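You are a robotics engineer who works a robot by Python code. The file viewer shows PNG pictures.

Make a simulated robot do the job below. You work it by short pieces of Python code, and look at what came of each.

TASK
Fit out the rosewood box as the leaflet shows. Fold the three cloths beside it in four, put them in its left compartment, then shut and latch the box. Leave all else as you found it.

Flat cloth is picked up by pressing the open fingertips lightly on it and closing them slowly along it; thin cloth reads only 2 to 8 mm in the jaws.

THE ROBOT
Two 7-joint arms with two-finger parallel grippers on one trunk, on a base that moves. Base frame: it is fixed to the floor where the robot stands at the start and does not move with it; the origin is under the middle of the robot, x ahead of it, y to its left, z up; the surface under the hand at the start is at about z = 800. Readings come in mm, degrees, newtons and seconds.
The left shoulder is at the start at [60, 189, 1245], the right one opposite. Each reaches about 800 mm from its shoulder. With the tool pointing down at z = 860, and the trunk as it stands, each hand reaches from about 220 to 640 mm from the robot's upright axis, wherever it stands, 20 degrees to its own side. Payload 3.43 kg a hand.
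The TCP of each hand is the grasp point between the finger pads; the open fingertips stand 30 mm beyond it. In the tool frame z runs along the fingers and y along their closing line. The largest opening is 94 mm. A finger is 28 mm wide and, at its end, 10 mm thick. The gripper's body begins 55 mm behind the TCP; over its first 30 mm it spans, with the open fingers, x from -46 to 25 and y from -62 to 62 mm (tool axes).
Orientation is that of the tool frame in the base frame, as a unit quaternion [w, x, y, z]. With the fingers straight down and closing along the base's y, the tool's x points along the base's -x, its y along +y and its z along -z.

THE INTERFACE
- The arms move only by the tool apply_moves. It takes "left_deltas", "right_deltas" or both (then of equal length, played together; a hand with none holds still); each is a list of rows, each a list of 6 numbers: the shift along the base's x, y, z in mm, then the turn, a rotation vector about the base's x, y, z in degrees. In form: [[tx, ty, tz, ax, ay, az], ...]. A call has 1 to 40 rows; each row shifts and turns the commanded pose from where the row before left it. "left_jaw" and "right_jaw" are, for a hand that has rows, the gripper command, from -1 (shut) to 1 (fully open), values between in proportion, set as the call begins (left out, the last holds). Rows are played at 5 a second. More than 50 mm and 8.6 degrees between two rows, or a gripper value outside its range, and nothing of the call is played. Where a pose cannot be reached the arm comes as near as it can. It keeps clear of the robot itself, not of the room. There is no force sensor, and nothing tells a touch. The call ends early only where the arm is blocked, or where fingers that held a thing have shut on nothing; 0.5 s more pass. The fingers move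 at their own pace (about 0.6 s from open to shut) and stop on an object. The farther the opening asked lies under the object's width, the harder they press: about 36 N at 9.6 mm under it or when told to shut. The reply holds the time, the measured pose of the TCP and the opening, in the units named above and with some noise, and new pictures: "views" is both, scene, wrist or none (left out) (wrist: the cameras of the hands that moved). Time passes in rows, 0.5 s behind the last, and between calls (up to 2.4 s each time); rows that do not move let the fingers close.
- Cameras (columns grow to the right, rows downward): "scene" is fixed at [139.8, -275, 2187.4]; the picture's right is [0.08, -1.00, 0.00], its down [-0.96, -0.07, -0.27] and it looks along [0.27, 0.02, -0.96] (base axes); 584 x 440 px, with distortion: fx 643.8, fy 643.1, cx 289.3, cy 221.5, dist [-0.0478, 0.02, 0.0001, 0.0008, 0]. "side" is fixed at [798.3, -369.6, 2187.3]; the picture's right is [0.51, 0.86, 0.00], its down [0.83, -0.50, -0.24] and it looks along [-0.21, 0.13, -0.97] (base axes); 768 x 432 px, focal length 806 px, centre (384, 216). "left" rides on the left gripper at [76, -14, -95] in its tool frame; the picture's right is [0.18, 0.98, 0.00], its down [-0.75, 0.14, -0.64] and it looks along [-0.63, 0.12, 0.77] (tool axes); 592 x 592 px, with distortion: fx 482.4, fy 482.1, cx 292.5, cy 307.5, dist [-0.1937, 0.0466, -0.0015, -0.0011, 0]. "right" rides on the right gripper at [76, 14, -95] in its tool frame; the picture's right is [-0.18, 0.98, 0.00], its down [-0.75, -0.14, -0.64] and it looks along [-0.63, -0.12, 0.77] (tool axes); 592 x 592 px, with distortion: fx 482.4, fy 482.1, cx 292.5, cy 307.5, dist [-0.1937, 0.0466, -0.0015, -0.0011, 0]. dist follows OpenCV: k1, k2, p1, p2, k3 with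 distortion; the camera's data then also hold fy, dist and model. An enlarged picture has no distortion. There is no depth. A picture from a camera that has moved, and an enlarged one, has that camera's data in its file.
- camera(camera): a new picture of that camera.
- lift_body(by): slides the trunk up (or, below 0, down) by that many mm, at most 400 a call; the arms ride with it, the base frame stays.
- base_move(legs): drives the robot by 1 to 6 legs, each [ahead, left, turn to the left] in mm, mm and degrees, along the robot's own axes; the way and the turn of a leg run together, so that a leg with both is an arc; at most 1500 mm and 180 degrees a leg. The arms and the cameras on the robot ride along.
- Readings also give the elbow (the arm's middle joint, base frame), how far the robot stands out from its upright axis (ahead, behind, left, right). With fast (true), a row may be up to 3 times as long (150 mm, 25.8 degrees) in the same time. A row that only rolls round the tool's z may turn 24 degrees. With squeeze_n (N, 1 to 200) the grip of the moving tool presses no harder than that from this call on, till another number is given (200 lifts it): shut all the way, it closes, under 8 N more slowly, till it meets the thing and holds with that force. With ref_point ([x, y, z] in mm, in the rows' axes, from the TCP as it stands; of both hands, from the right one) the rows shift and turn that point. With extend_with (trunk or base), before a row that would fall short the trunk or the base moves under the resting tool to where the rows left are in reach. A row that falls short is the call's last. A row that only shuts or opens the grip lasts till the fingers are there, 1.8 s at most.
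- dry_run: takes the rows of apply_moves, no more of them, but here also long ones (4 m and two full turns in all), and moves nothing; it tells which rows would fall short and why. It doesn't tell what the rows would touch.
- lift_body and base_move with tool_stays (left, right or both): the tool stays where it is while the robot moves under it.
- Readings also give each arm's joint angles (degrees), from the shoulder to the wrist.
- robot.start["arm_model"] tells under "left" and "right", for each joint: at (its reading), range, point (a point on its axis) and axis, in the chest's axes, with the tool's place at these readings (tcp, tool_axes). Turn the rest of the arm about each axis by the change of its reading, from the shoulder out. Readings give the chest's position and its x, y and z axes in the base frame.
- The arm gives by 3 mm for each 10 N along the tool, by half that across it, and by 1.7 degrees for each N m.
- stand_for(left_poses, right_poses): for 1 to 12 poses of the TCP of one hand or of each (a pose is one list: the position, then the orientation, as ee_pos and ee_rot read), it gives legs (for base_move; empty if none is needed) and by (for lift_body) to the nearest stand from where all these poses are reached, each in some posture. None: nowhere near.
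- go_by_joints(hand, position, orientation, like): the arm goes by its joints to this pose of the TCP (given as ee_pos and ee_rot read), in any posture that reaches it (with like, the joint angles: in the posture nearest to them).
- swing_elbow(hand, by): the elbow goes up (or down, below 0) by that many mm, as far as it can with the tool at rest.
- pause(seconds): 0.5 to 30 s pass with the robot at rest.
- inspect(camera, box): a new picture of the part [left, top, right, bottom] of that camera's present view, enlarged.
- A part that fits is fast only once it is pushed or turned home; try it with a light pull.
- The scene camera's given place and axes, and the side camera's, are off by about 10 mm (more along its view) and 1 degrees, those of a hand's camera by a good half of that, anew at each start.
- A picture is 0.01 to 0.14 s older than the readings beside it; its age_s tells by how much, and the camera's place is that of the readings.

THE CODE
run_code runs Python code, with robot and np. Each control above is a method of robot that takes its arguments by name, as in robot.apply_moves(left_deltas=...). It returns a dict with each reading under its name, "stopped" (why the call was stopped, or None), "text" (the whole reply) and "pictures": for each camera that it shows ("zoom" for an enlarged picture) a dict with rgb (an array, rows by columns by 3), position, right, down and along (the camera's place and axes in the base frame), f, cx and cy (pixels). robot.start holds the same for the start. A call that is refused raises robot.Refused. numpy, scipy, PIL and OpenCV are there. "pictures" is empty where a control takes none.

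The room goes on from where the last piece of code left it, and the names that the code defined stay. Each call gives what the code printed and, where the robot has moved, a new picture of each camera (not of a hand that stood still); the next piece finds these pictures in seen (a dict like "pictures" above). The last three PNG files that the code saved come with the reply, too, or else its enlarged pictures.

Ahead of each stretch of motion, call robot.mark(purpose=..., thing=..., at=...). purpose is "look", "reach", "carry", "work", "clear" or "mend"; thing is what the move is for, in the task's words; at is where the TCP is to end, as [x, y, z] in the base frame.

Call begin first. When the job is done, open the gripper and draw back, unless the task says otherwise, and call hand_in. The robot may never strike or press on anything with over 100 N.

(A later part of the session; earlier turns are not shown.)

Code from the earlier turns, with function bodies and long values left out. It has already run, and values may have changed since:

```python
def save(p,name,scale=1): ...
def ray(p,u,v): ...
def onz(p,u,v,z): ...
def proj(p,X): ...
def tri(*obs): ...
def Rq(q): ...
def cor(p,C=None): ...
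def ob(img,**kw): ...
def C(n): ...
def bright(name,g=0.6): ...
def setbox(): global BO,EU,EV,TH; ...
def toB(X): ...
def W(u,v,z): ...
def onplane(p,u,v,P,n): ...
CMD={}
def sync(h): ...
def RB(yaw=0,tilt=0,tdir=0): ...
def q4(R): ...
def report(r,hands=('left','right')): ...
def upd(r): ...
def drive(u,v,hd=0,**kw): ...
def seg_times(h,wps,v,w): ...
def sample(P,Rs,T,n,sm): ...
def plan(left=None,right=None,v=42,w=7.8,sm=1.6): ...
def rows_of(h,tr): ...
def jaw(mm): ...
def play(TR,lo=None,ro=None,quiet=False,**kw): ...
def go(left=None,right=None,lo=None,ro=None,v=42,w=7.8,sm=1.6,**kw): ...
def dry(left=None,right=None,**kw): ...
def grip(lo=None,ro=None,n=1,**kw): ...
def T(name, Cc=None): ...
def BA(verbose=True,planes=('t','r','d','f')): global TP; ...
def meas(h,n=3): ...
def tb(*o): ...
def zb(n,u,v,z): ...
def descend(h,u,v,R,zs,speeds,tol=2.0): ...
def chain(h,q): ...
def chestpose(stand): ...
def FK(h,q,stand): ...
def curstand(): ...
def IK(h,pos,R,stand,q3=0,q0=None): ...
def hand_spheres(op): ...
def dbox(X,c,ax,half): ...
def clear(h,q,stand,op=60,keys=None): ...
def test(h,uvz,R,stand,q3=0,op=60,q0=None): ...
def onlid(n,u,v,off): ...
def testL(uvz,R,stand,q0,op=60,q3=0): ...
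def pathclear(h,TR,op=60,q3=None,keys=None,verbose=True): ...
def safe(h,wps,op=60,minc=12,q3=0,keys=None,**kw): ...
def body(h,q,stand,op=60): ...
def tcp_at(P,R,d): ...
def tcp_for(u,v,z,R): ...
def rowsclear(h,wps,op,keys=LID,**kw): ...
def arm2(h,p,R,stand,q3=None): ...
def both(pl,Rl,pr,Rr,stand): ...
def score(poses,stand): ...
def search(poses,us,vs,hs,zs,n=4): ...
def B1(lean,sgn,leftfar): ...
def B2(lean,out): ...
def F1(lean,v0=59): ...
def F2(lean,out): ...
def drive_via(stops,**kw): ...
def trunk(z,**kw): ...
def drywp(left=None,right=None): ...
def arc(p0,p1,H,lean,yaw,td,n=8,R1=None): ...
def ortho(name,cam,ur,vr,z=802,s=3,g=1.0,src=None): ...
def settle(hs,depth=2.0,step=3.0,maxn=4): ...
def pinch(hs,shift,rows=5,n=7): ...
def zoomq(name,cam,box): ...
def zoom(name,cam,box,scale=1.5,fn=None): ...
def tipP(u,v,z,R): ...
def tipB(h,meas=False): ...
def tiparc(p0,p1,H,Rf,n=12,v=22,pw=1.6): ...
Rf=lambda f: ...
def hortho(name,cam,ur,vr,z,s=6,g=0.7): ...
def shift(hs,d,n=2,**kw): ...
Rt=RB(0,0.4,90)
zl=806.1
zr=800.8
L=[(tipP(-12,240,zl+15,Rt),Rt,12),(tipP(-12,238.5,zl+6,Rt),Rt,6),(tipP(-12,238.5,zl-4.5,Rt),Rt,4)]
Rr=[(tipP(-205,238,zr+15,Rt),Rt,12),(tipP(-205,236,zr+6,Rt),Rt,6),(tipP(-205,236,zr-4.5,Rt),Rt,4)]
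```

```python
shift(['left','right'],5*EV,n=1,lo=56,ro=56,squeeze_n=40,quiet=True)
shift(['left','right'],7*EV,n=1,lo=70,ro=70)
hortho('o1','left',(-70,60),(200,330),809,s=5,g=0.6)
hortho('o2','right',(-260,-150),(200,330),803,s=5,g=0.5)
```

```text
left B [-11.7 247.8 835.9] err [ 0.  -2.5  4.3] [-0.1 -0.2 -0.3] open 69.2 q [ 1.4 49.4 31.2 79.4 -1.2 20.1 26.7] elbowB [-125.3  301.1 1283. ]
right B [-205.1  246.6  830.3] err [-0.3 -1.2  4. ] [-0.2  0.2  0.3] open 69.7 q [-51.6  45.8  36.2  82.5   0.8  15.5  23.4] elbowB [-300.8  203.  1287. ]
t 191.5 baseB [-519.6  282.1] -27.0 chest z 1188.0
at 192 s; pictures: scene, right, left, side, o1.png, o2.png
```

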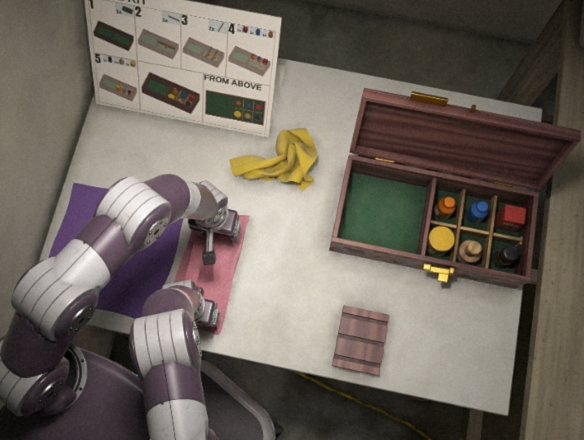

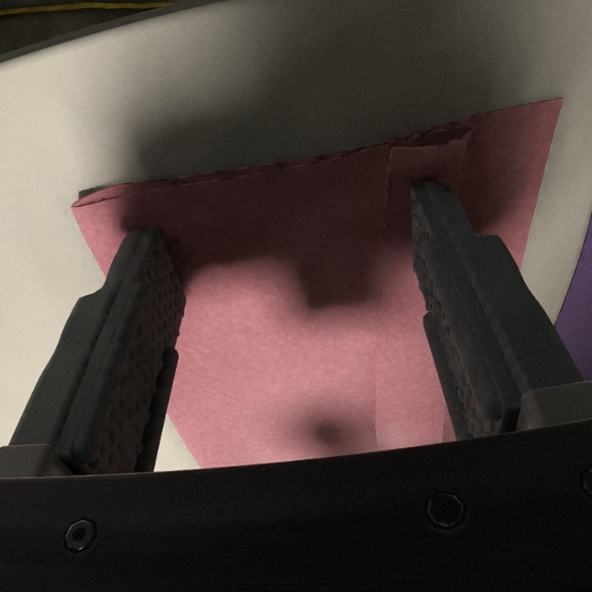

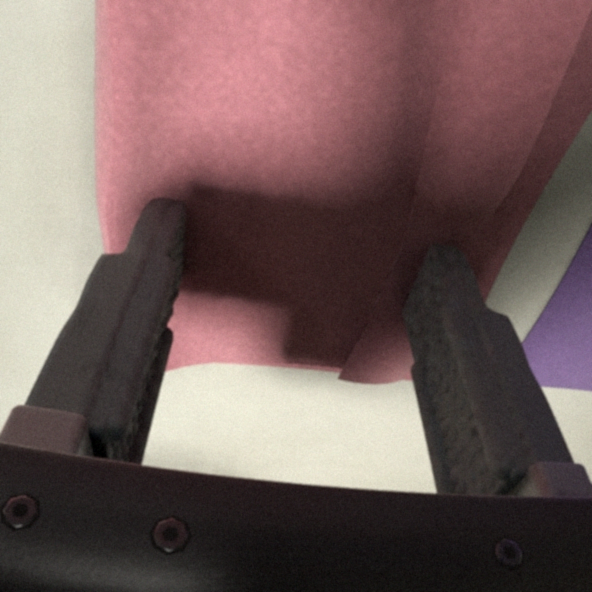

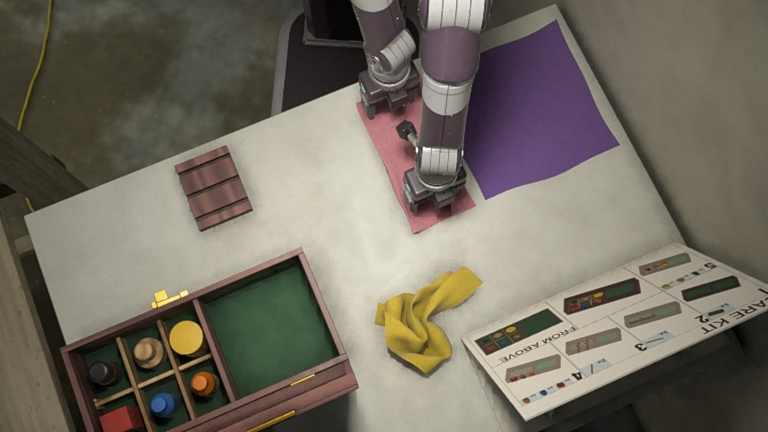

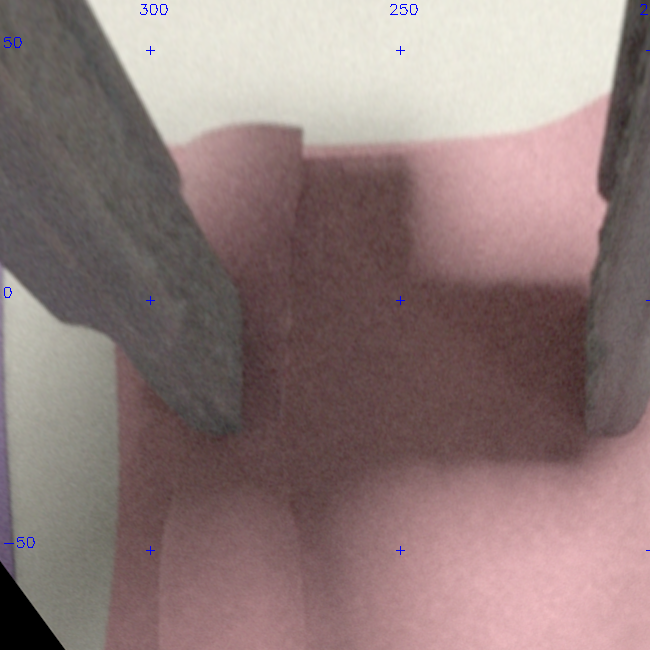

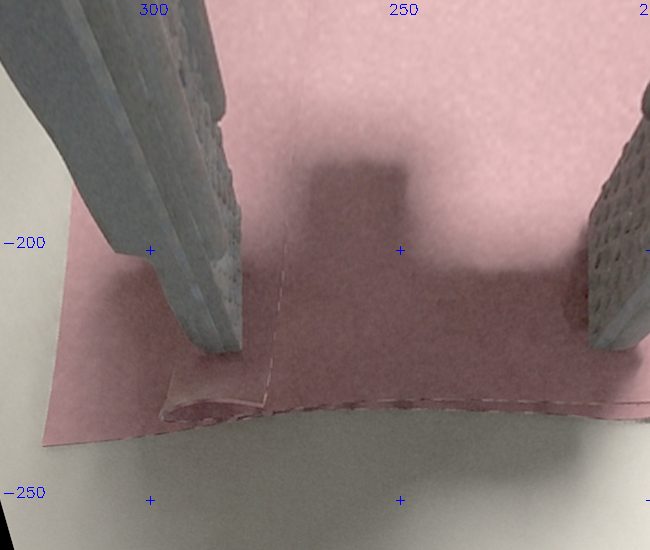

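```python
zoom('z1','right',[350,80,520,250],1.6); bright('z1',0.45)
zoom('z2','left',[280,130,560,410],1.6); bright('z2',0.55)
zoom('z3','right',[300,300,500,480],1.6); bright('z3',0.9)
```

```text
at 192 s; pictures: z1.png, z2.png, z3.png
```

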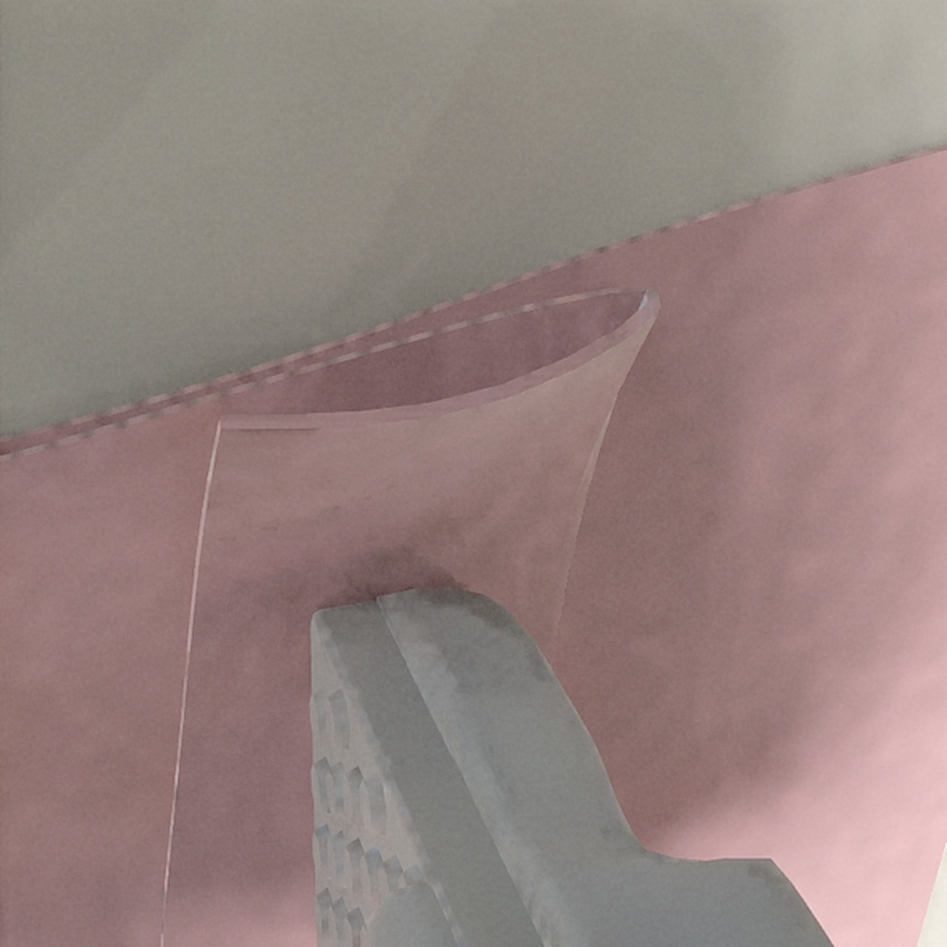

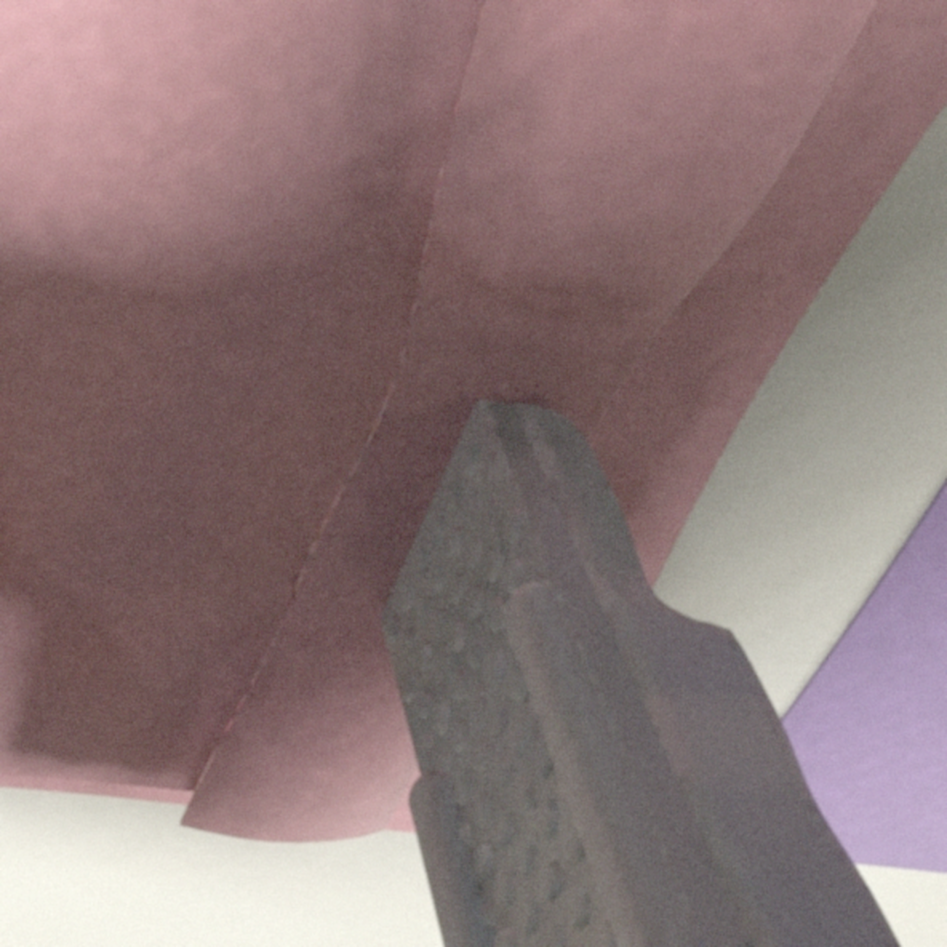

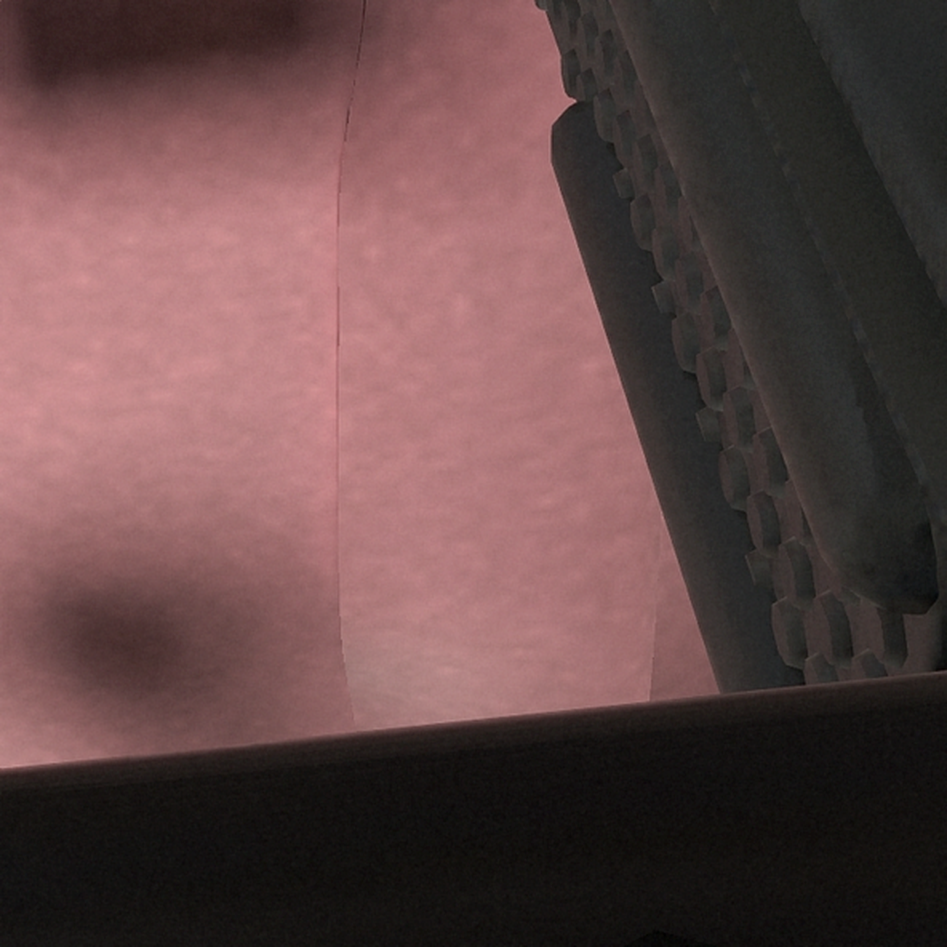

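```python
R0=RB(0)
L=[(tipP(-12,248,816,R0),R0,8),(tipP(-4,232,834,R0),R0,16),(tipP(4,212,834,R0),R0,16)]
Rr=[(tipP(-205,247,811,R0),R0,8),(tipP(-208,232,829,R0),R0,16),(tipP(-212,212,829,R0),R0,16)]
robot.mark(purpose='mend',thing='pink cloth',at=[float(x) for x in L[-1][0]])
go(left=L,right=Rr,sm=0.8)
hortho('o1','left',(-90,60),(160,330),810,s=5,g=0.7)
hortho('o2','right',(-260,-110),(160,330),804,s=5,g=0.6)
ortho('o3','side',(-290,80),(120,400),s=3)
```

```text
left B [  3.7 211.6 864.1] err [-0.3 -0.4  0.1] [ 0.   0.  -0.3] open 70.4 q [-2.  49.1 27.5 76.3  0.  26.9 28.8] elbowB [-132.7  286.8 1295. ]
right B [-212.   210.9  858.7] err [-0.1 -1.1 -0.3] [0.4 0.1 0.3] open 70.4 q [-47.   37.8  38.1  89.9   1.1  13.9  18.5] elbowB [-308.3  176.9 1319.1]
t 193.2 baseB [-519.6  282. ] -27.0 chest z 1188.0
at 193 s; pictures: scene, right, left, side, o1.png, o2.png, o3.png
```

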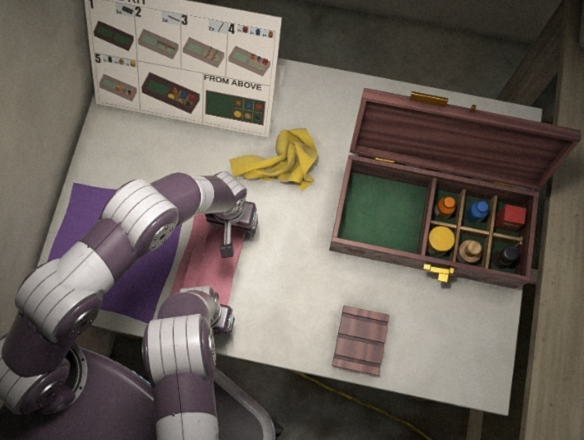

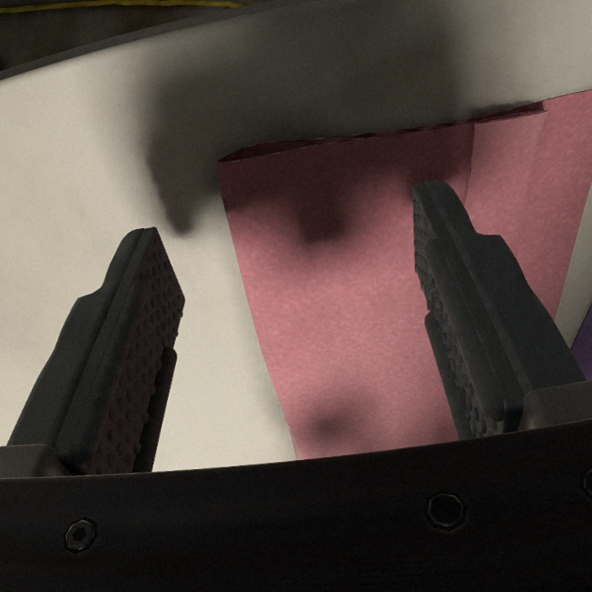

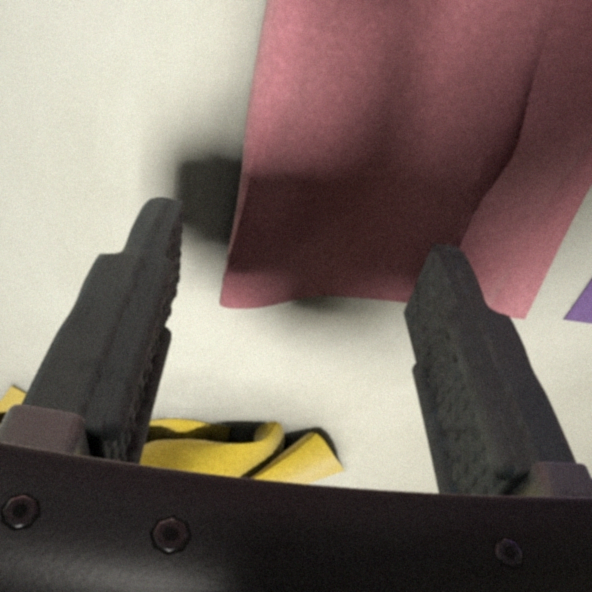

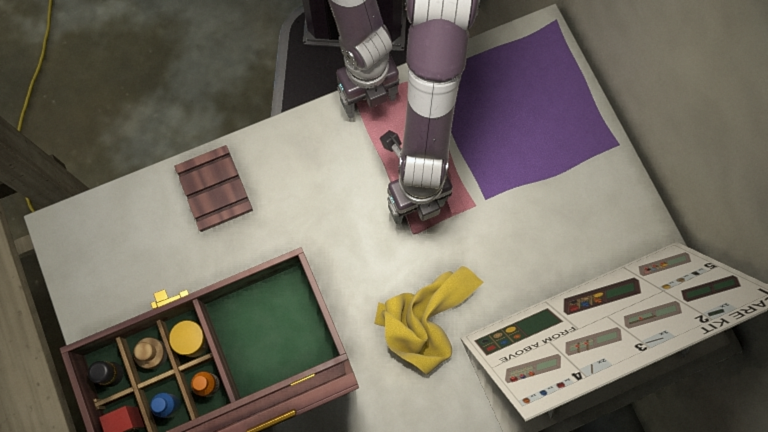

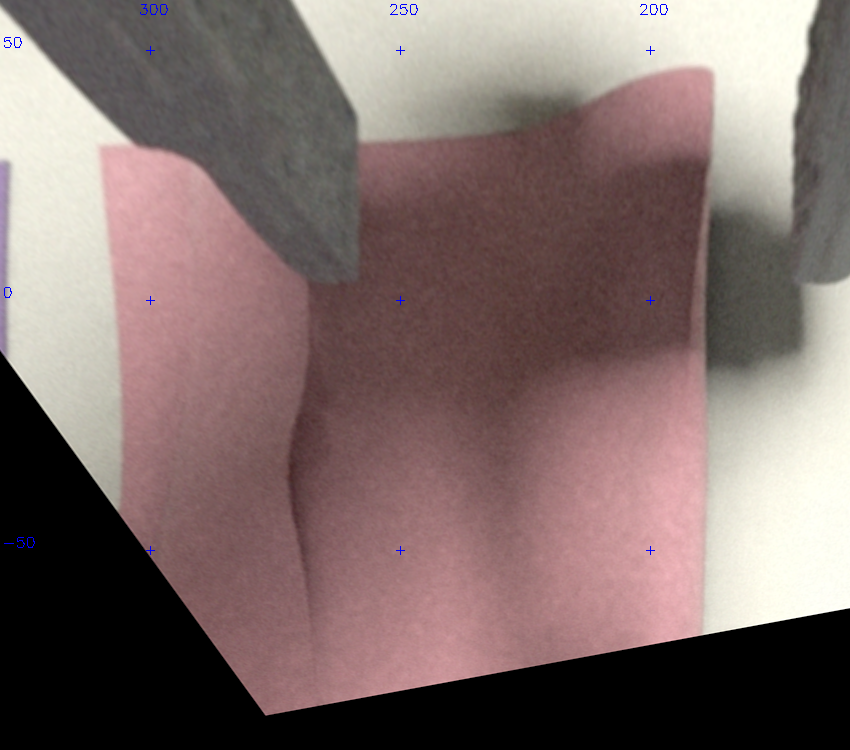

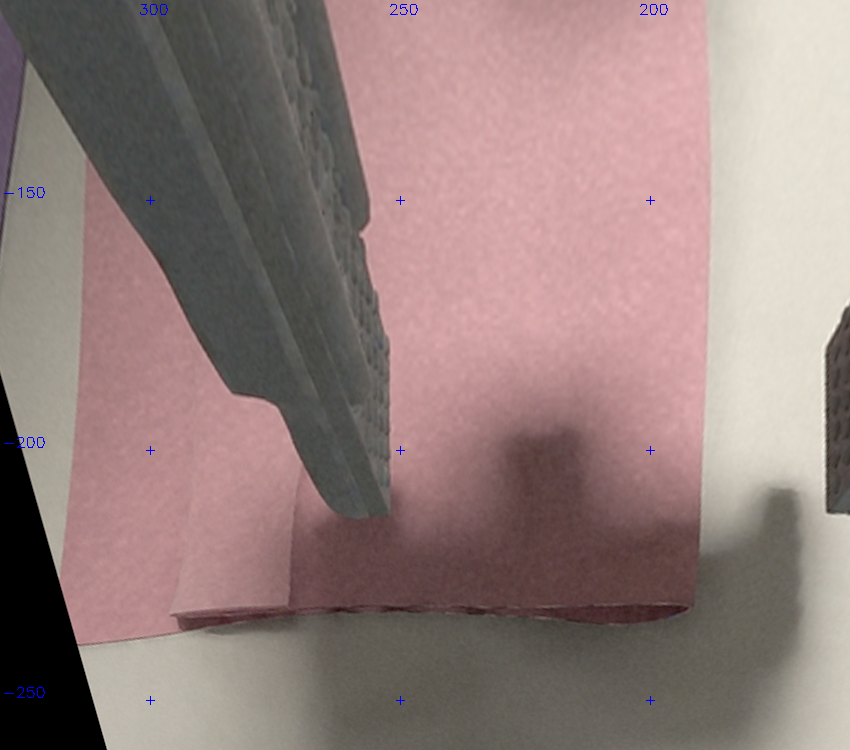

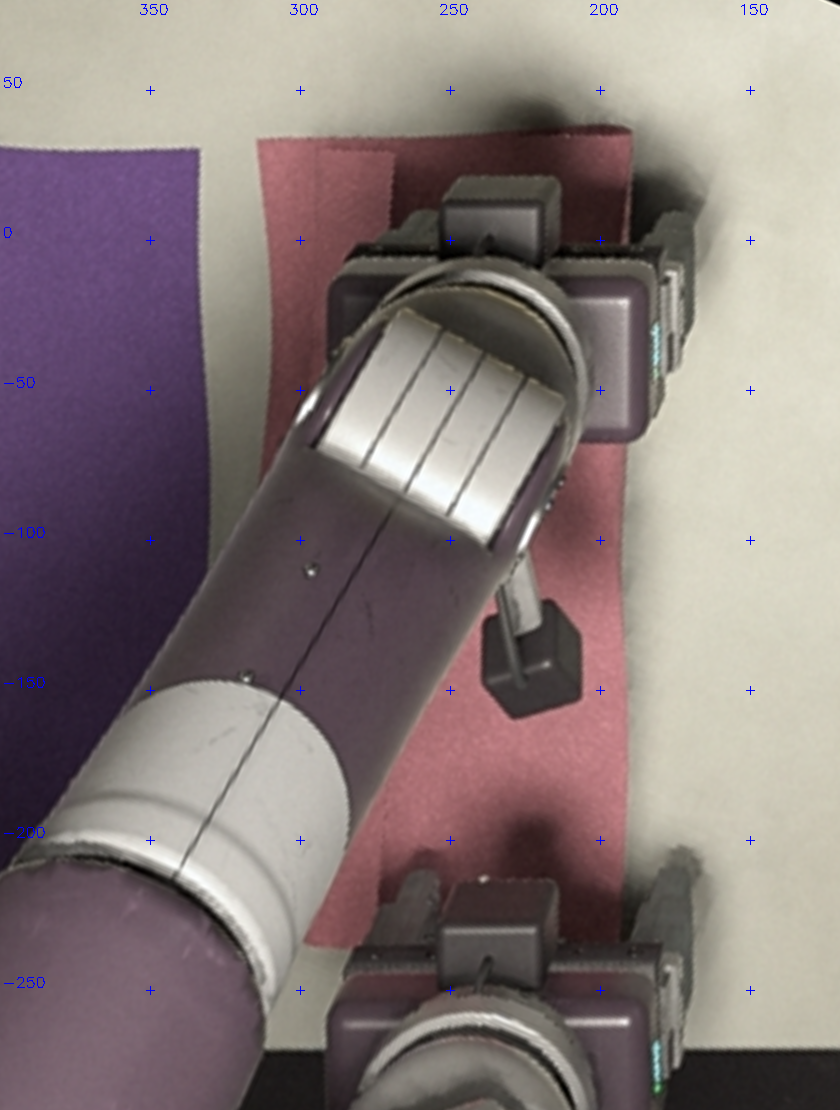

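```python
L=[(tipP(4,207,816,R0),R0,10),(tipP(4,207,804.5,R0),R0,5)]
Rr=[(tipP(-212,208.5,811,R0),R0,10),(tipP(-212,208.5,798.8,R0),R0,5)]
robot.mark(purpose='mend',thing='pink cloth',at=[float(x) for x in L[-1][0]])
go(left=L,right=Rr,lo=28,ro=28,sm=0.8)
settle(['left','right'],depth=2.0)
pinch(['left','right'],{'left':11*EV,'right':11*EV})
grip(lo=0,ro=0,n=3,squeeze_n=15)
zoom('z1','right',[170,100,430,330],1.4); bright('z1',0.5)
zoom('z2','left',[170,100,430,330],1.4); bright('z2',0.6)
```

```text
left B [  3.7 206.5 836.1] err [-0.3 -0.4  1.6] [-0.1  0.   0.1] open 28.3 q [-2.5 54.2 27.3 72.6  0.  25.7 29.6] elbowB [-126.7  280.6 1270.2]
right B [-211.7  208.1  830.2] err [ 0.2 -0.4  1.4] [ 0.   0.  -0.3] open 27.6 q [-46.6  42.9  38.7  86.5   0.1  11.8  19.5] elbowB [-297.5  178.2 1293.9]
t 194.6 baseB [-519.6  282.1] -27.0 chest z 1188.3
{'left': (836.1, np.float64(1.6)), 'right': (830.2, np.float64(1.4))}
left B [  3.8 217.6 836. ] err [-0.2 -0.3  1.5] [-0.3 -0.3 -0.1] open 10.8 q [-1.2 53.2 28.2 74.   0.1 24.3 28.3] elbowB [-125.6  286.8 1273.2]
right B [-212.5  218.8  830.1] err [-0.6 -0.6  1.3] [0.  0.1 0.2] open 7.1 q [-48.2  43.4  38.3  85.8   0.1  12.6  20.8] elbowB [-299.4  186.  1292.8]
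t 196.2 baseB [-519.6  282.1] -27.0 chest z 1188.2
left B [  3.9 217.6 835.9] err [-0.1 -0.4  1.4] [-0.2 -0.2 -0.1] open 3.0 q [-1.2 53.2 28.1 73.9  0.1 24.4 28.2] elbowB [-125.6  286.8 1273.2]
right B [-212.5  218.8  830.1] err [-0.6 -0.6  1.3] [0.  0.1 0.2] open 0.0 q [-48.2  43.4  38.3  85.9   0.1  12.5  20.8] elbowB [-299.4  186.  1292.8]
t 197.2 baseB [-519.6  282.1] -27.0 chest z 1188.2
at 197 s; pictures: scene, right, left, side, z1.png, z2.png
```

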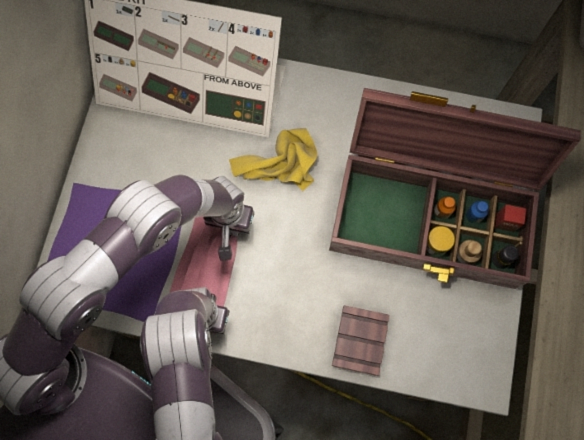

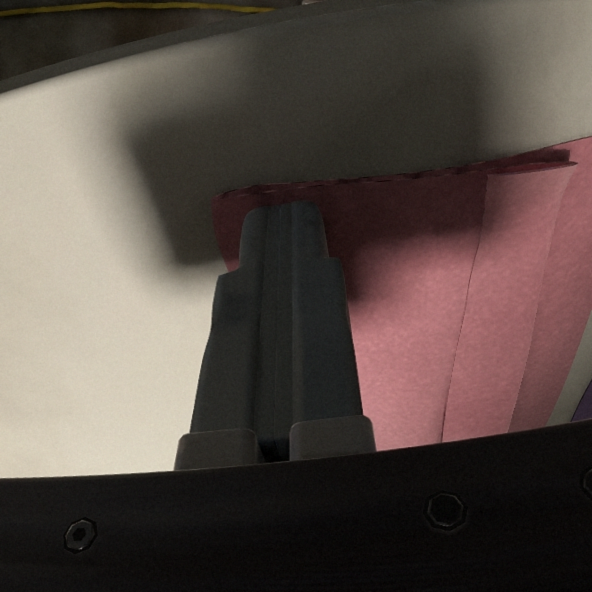

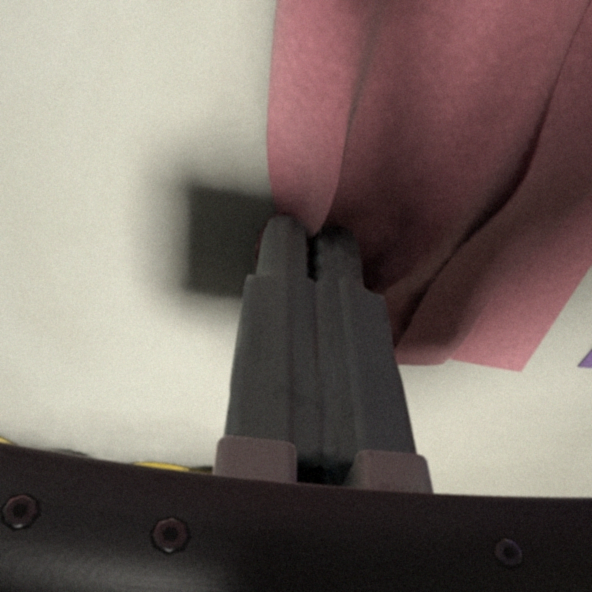

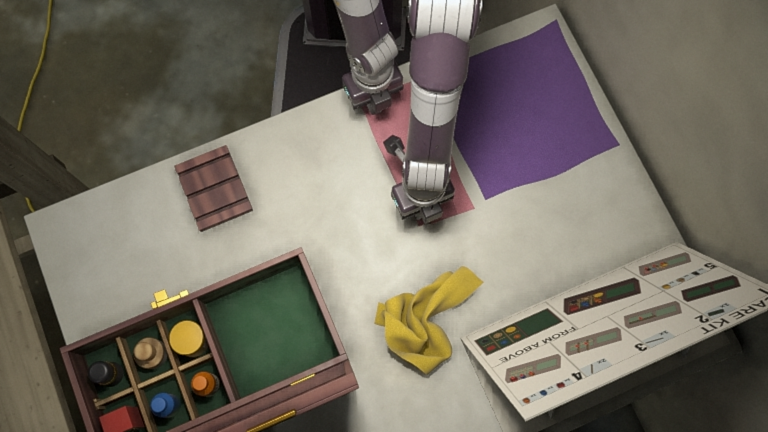

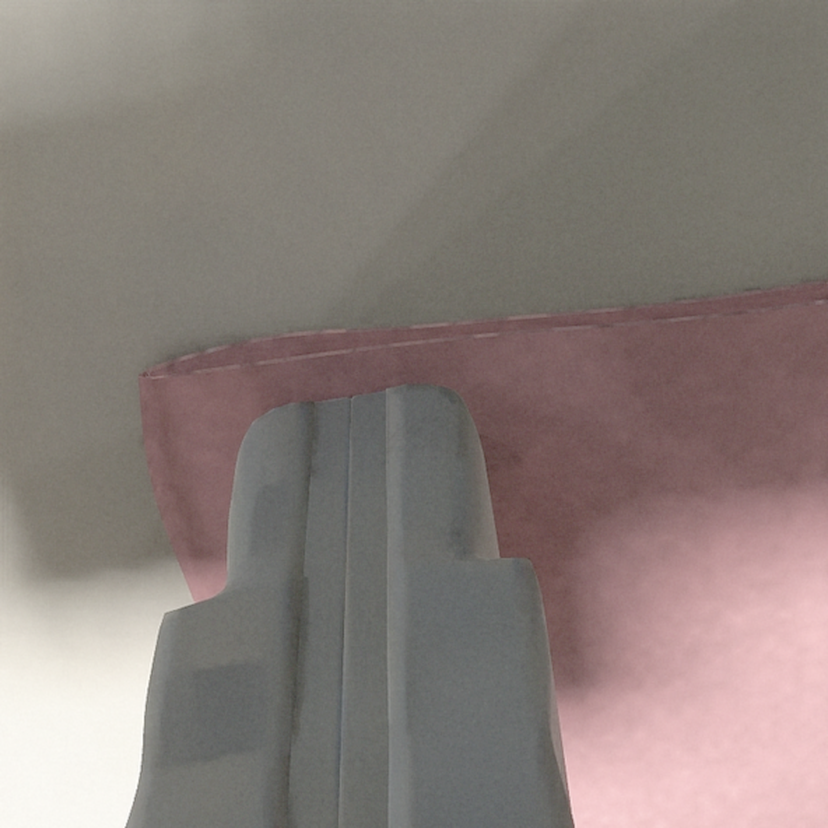

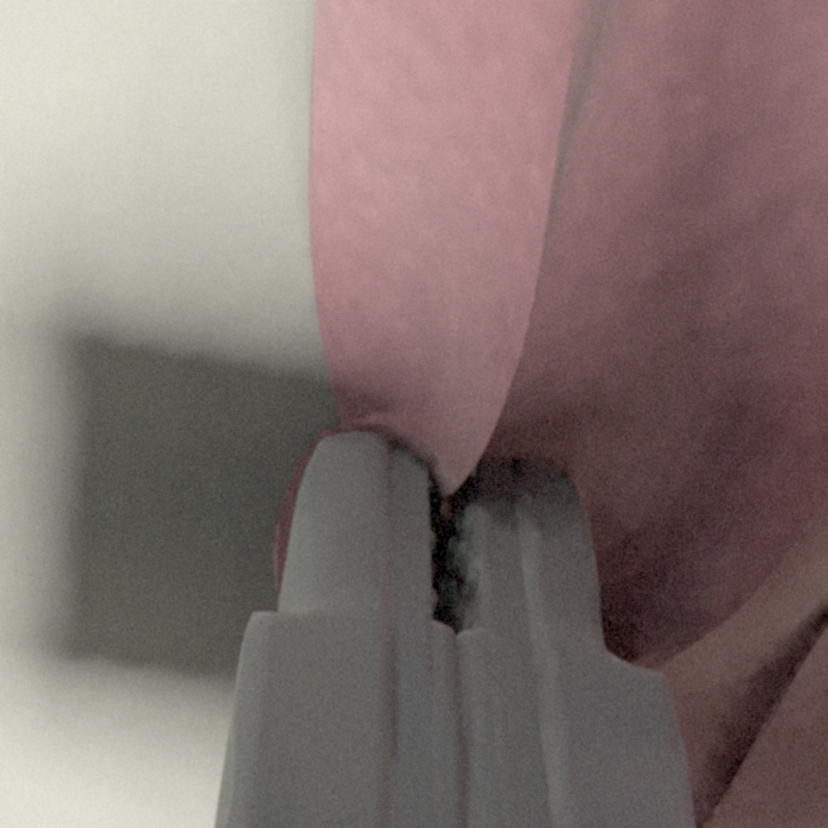

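```python
hortho('o2','right',(-260,-110),(160,330),803,s=5,g=0.6)
ortho('o3','scene',(-290,80),(120,400),s=3)
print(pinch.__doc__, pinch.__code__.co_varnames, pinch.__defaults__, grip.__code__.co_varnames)
```

```text
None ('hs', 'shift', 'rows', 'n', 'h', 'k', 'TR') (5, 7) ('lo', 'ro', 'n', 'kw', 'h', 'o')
at 197 s; pictures: o2.png, o3.png
```

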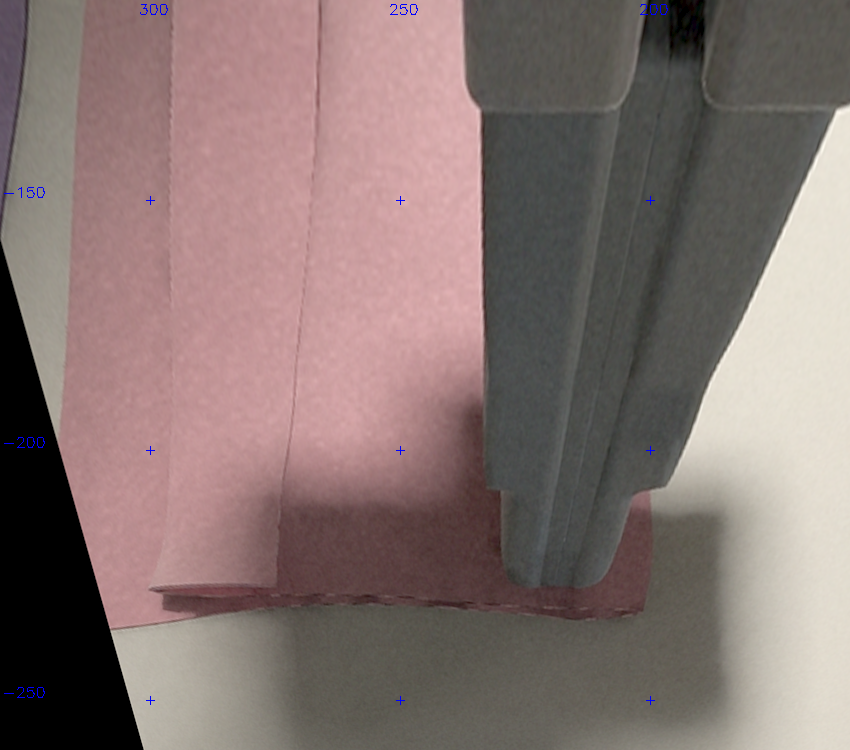

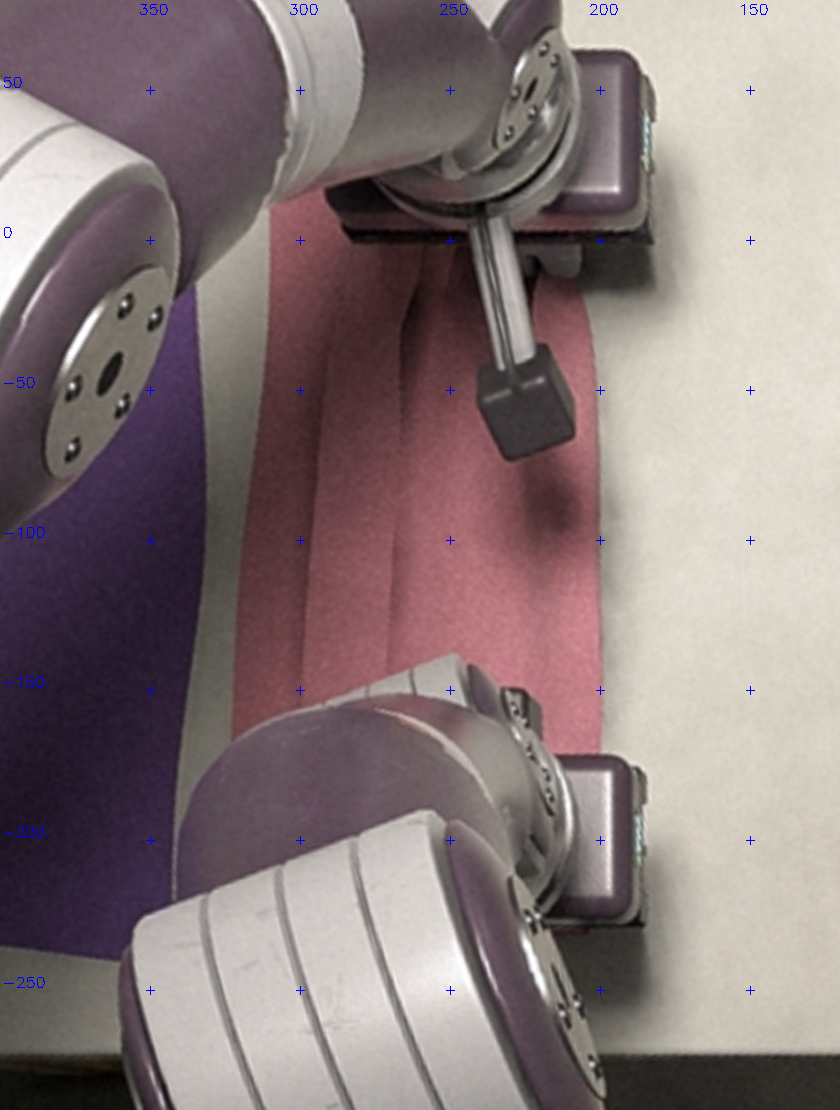

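```python
robot.mark(purpose='mend',thing='pink cloth',at=[float(x) for x in tipP(-206,225,800,R0)])
go(right=[(tipP(-212,219,810,R0),R0,10)],sm=0.5,quiet=True)
go(right=[(tipP(-207,225,814,R0),R0,6),(tipP(-206,225,808,R0),R0,4),(tipP(-206,225,797.5,R0),R0,5)],ro=38,sm=0.8,squeeze_n=25)
pinch(['right'],{'right':12*EV},rows=7)
grip(ro=0,n=3,squeeze_n=15)
zoom('z1','right',[170,100,430,330],1.4); bright('z1',0.5)
```

```text
right B [-206.6  224.9  829.9] err [-0.7 -0.1  2.4] [0.  0.2 0.2] open 38.2 q [-48.7  44.4  37.4  84.4   0.1  13.9  21.3] elbowB [-297.8  188.3 1290. ]
t 199.3 baseB [-519.6  282. ] -27.0 chest z 1188.3
right B [-205.3  237.3  830. ] err [0.7 0.2 2.5] [-0.1  0.1  0.2] open 16.3 q [-50.4  45.1  36.8  83.3  -0.2  14.9  23.3] elbowB [-300.1  197.2 1288. ]
t 201.2 baseB [-519.6  282.1] -27.0 chest z 1188.2
right B [-205.2  237.2  830. ] err [0.8 0.1 2.5] [-0.1  0.2  0.2] open 2.1 q [-50.4  45.2  36.7  83.3   0.   15.   23.1] elbowB [-300.1  197.2 1288. ]
t 202.0 baseB [-519.6  282. ] -27.0 chest z 1188.2
at 202 s; pictures: scene, right, side, z1.png
```

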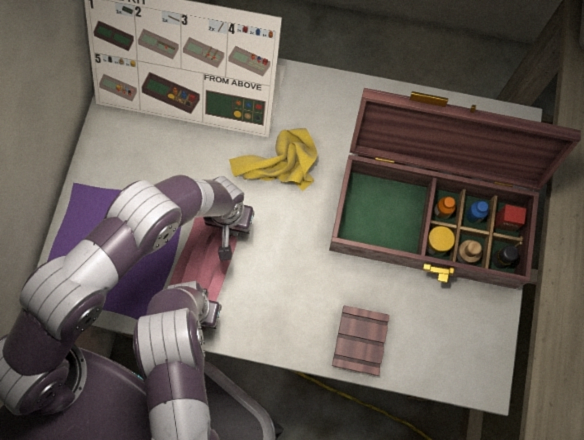

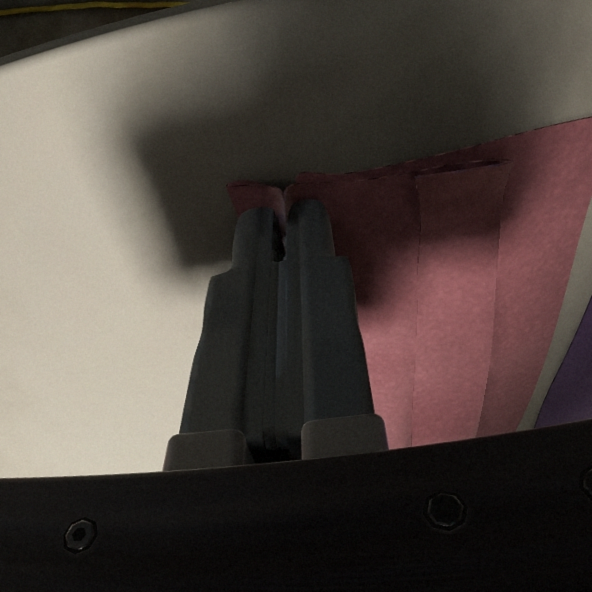

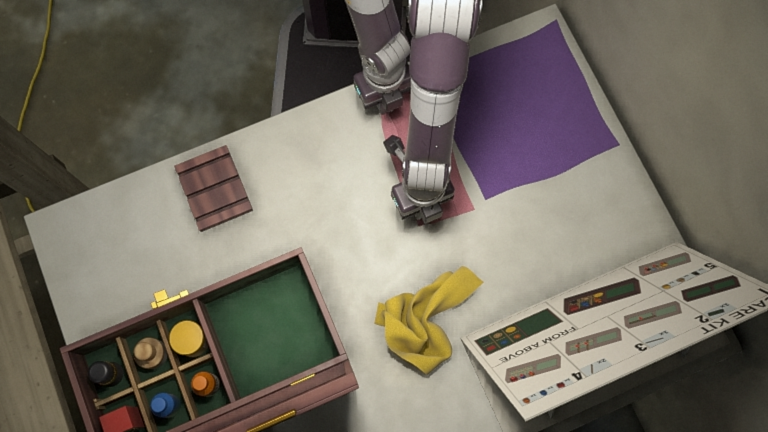

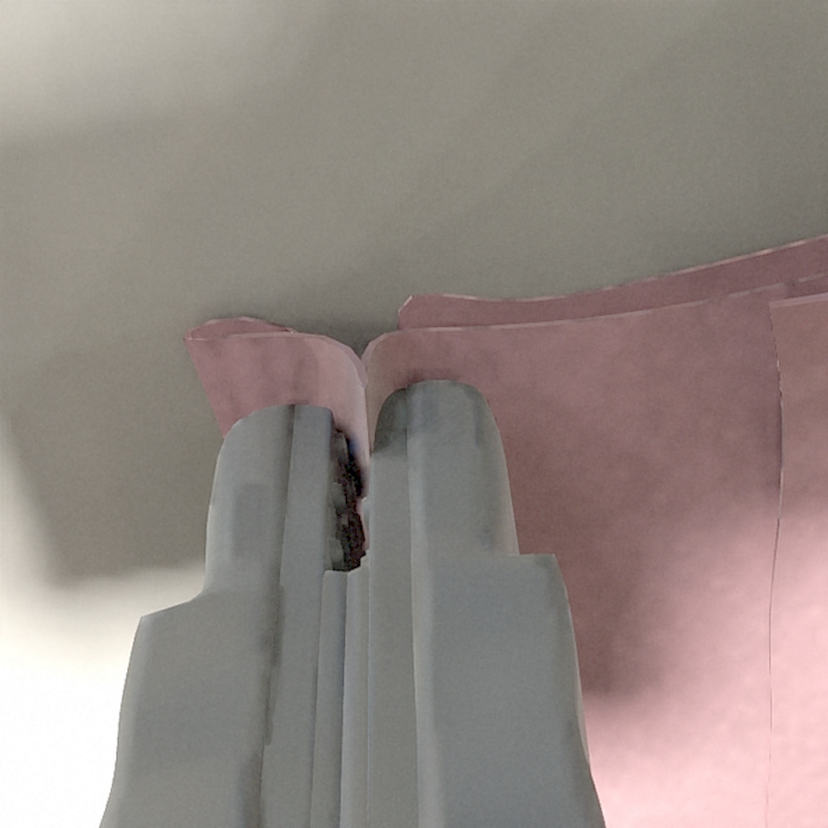

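```python
L=[(tipP(4,222,830,R0),R0,14),(tipP(3,252,885,R0),R0,24),(tipP(3,262,924,R0),R0,24)]
Rr=[(tipP(-205,238,824,R0),R0,14),(tipP(-204,256,879,R0),R0,24),(tipP(-204,262,918,R0),R0,24)]
if drywp(left=L,right=Rr):
    robot.mark(purpose='mend',thing='pink cloth',at=[float(x) for x in L[-1][0]])
    go(left=L,right=Rr,sm=1.2)
    zoom('z1','side',[350,60,520,230],1.2); bright('z1',0.8)
    zoom('z2','scene',[130,170,290,340],1.4); bright('z2',0.8)
```

```text
every row is in reach
left B [  3.3 262.  953.8] err [ 0.2 -0.1 -0.2] [0.  0.  0.1] open 3.0 q [ 4.  32.8 27.3 87.8 -0.1 32.1 23.3] elbowB [-159.   329.6 1370.9]
right B [-203.9  262.   947.6] err [ 0.1 -0.  -0.4] [0.  0.  0.1] open 2.1 q [-53.7  28.4  31.7  92.1  -0.1  27.7  26.5] elbowB [-345.7  191.8 1377. ]
t 204.5 baseB [-519.6  282. ] -27.0 chest z 1188.0
at 205 s; pictures: scene, right, left, side, z1.png, z2.png
```

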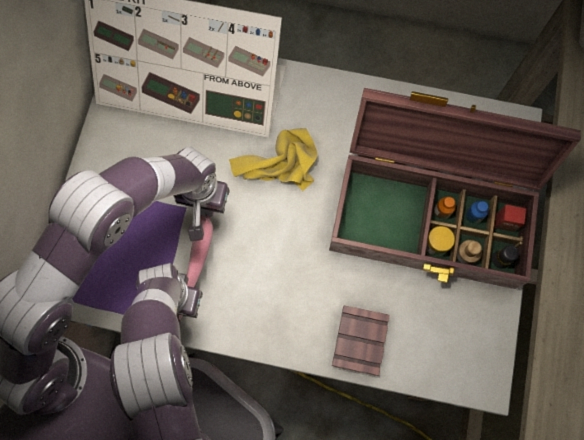

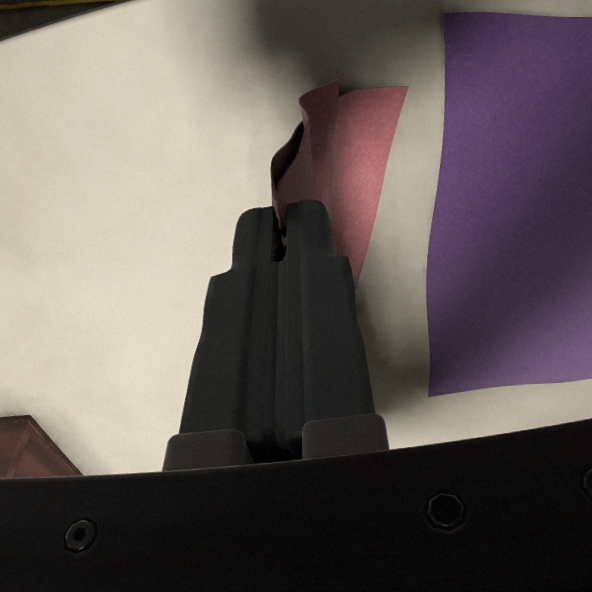

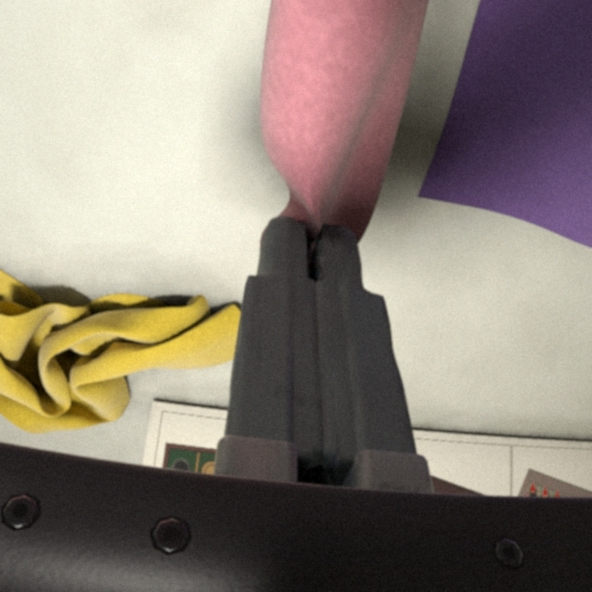

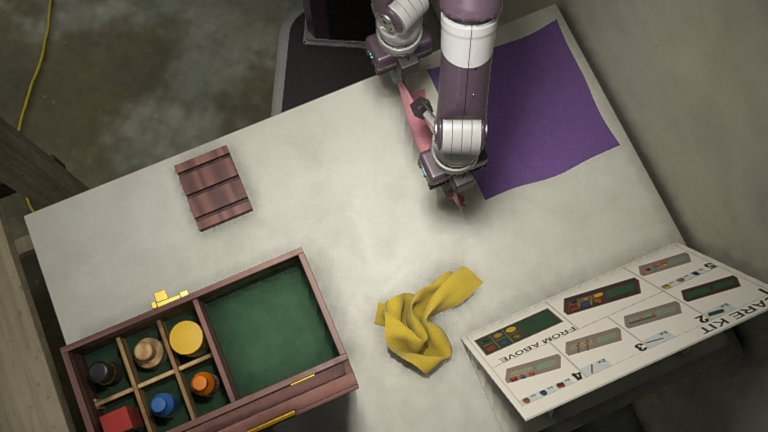

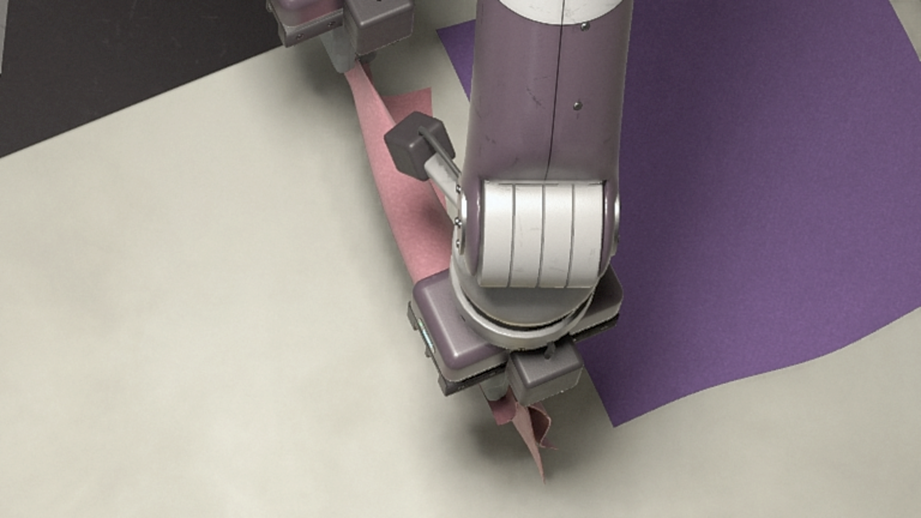

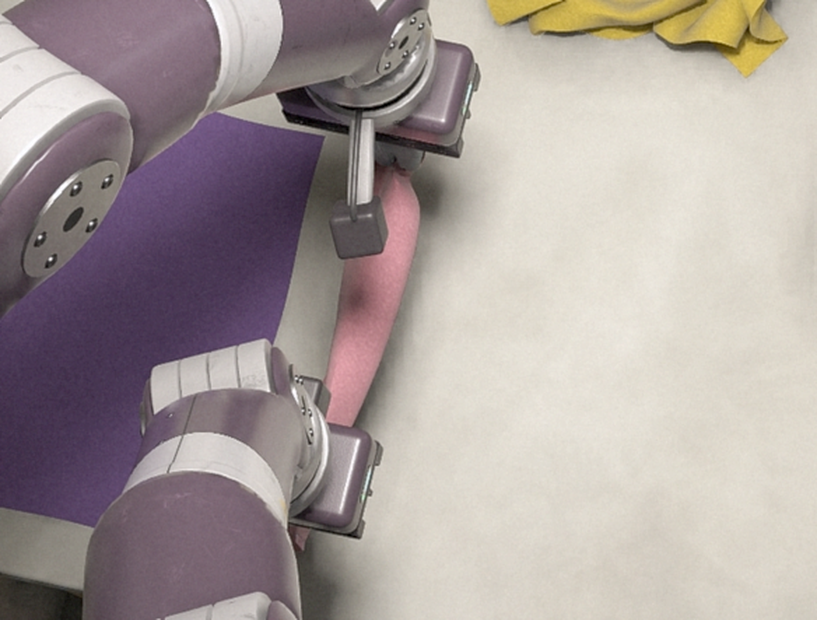

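```python
zoom('z1','right',[240,60,430,270],1.6); bright('z1',0.5)
zoom('z2','side',[425,170,495,230],1.2); bright('z2',0.7)
zoom('z3','left',[220,0,470,290],1.4); bright('z3',0.7)
```

```text
at 205 s; pictures: z1.png, z2.png, z3.png
```

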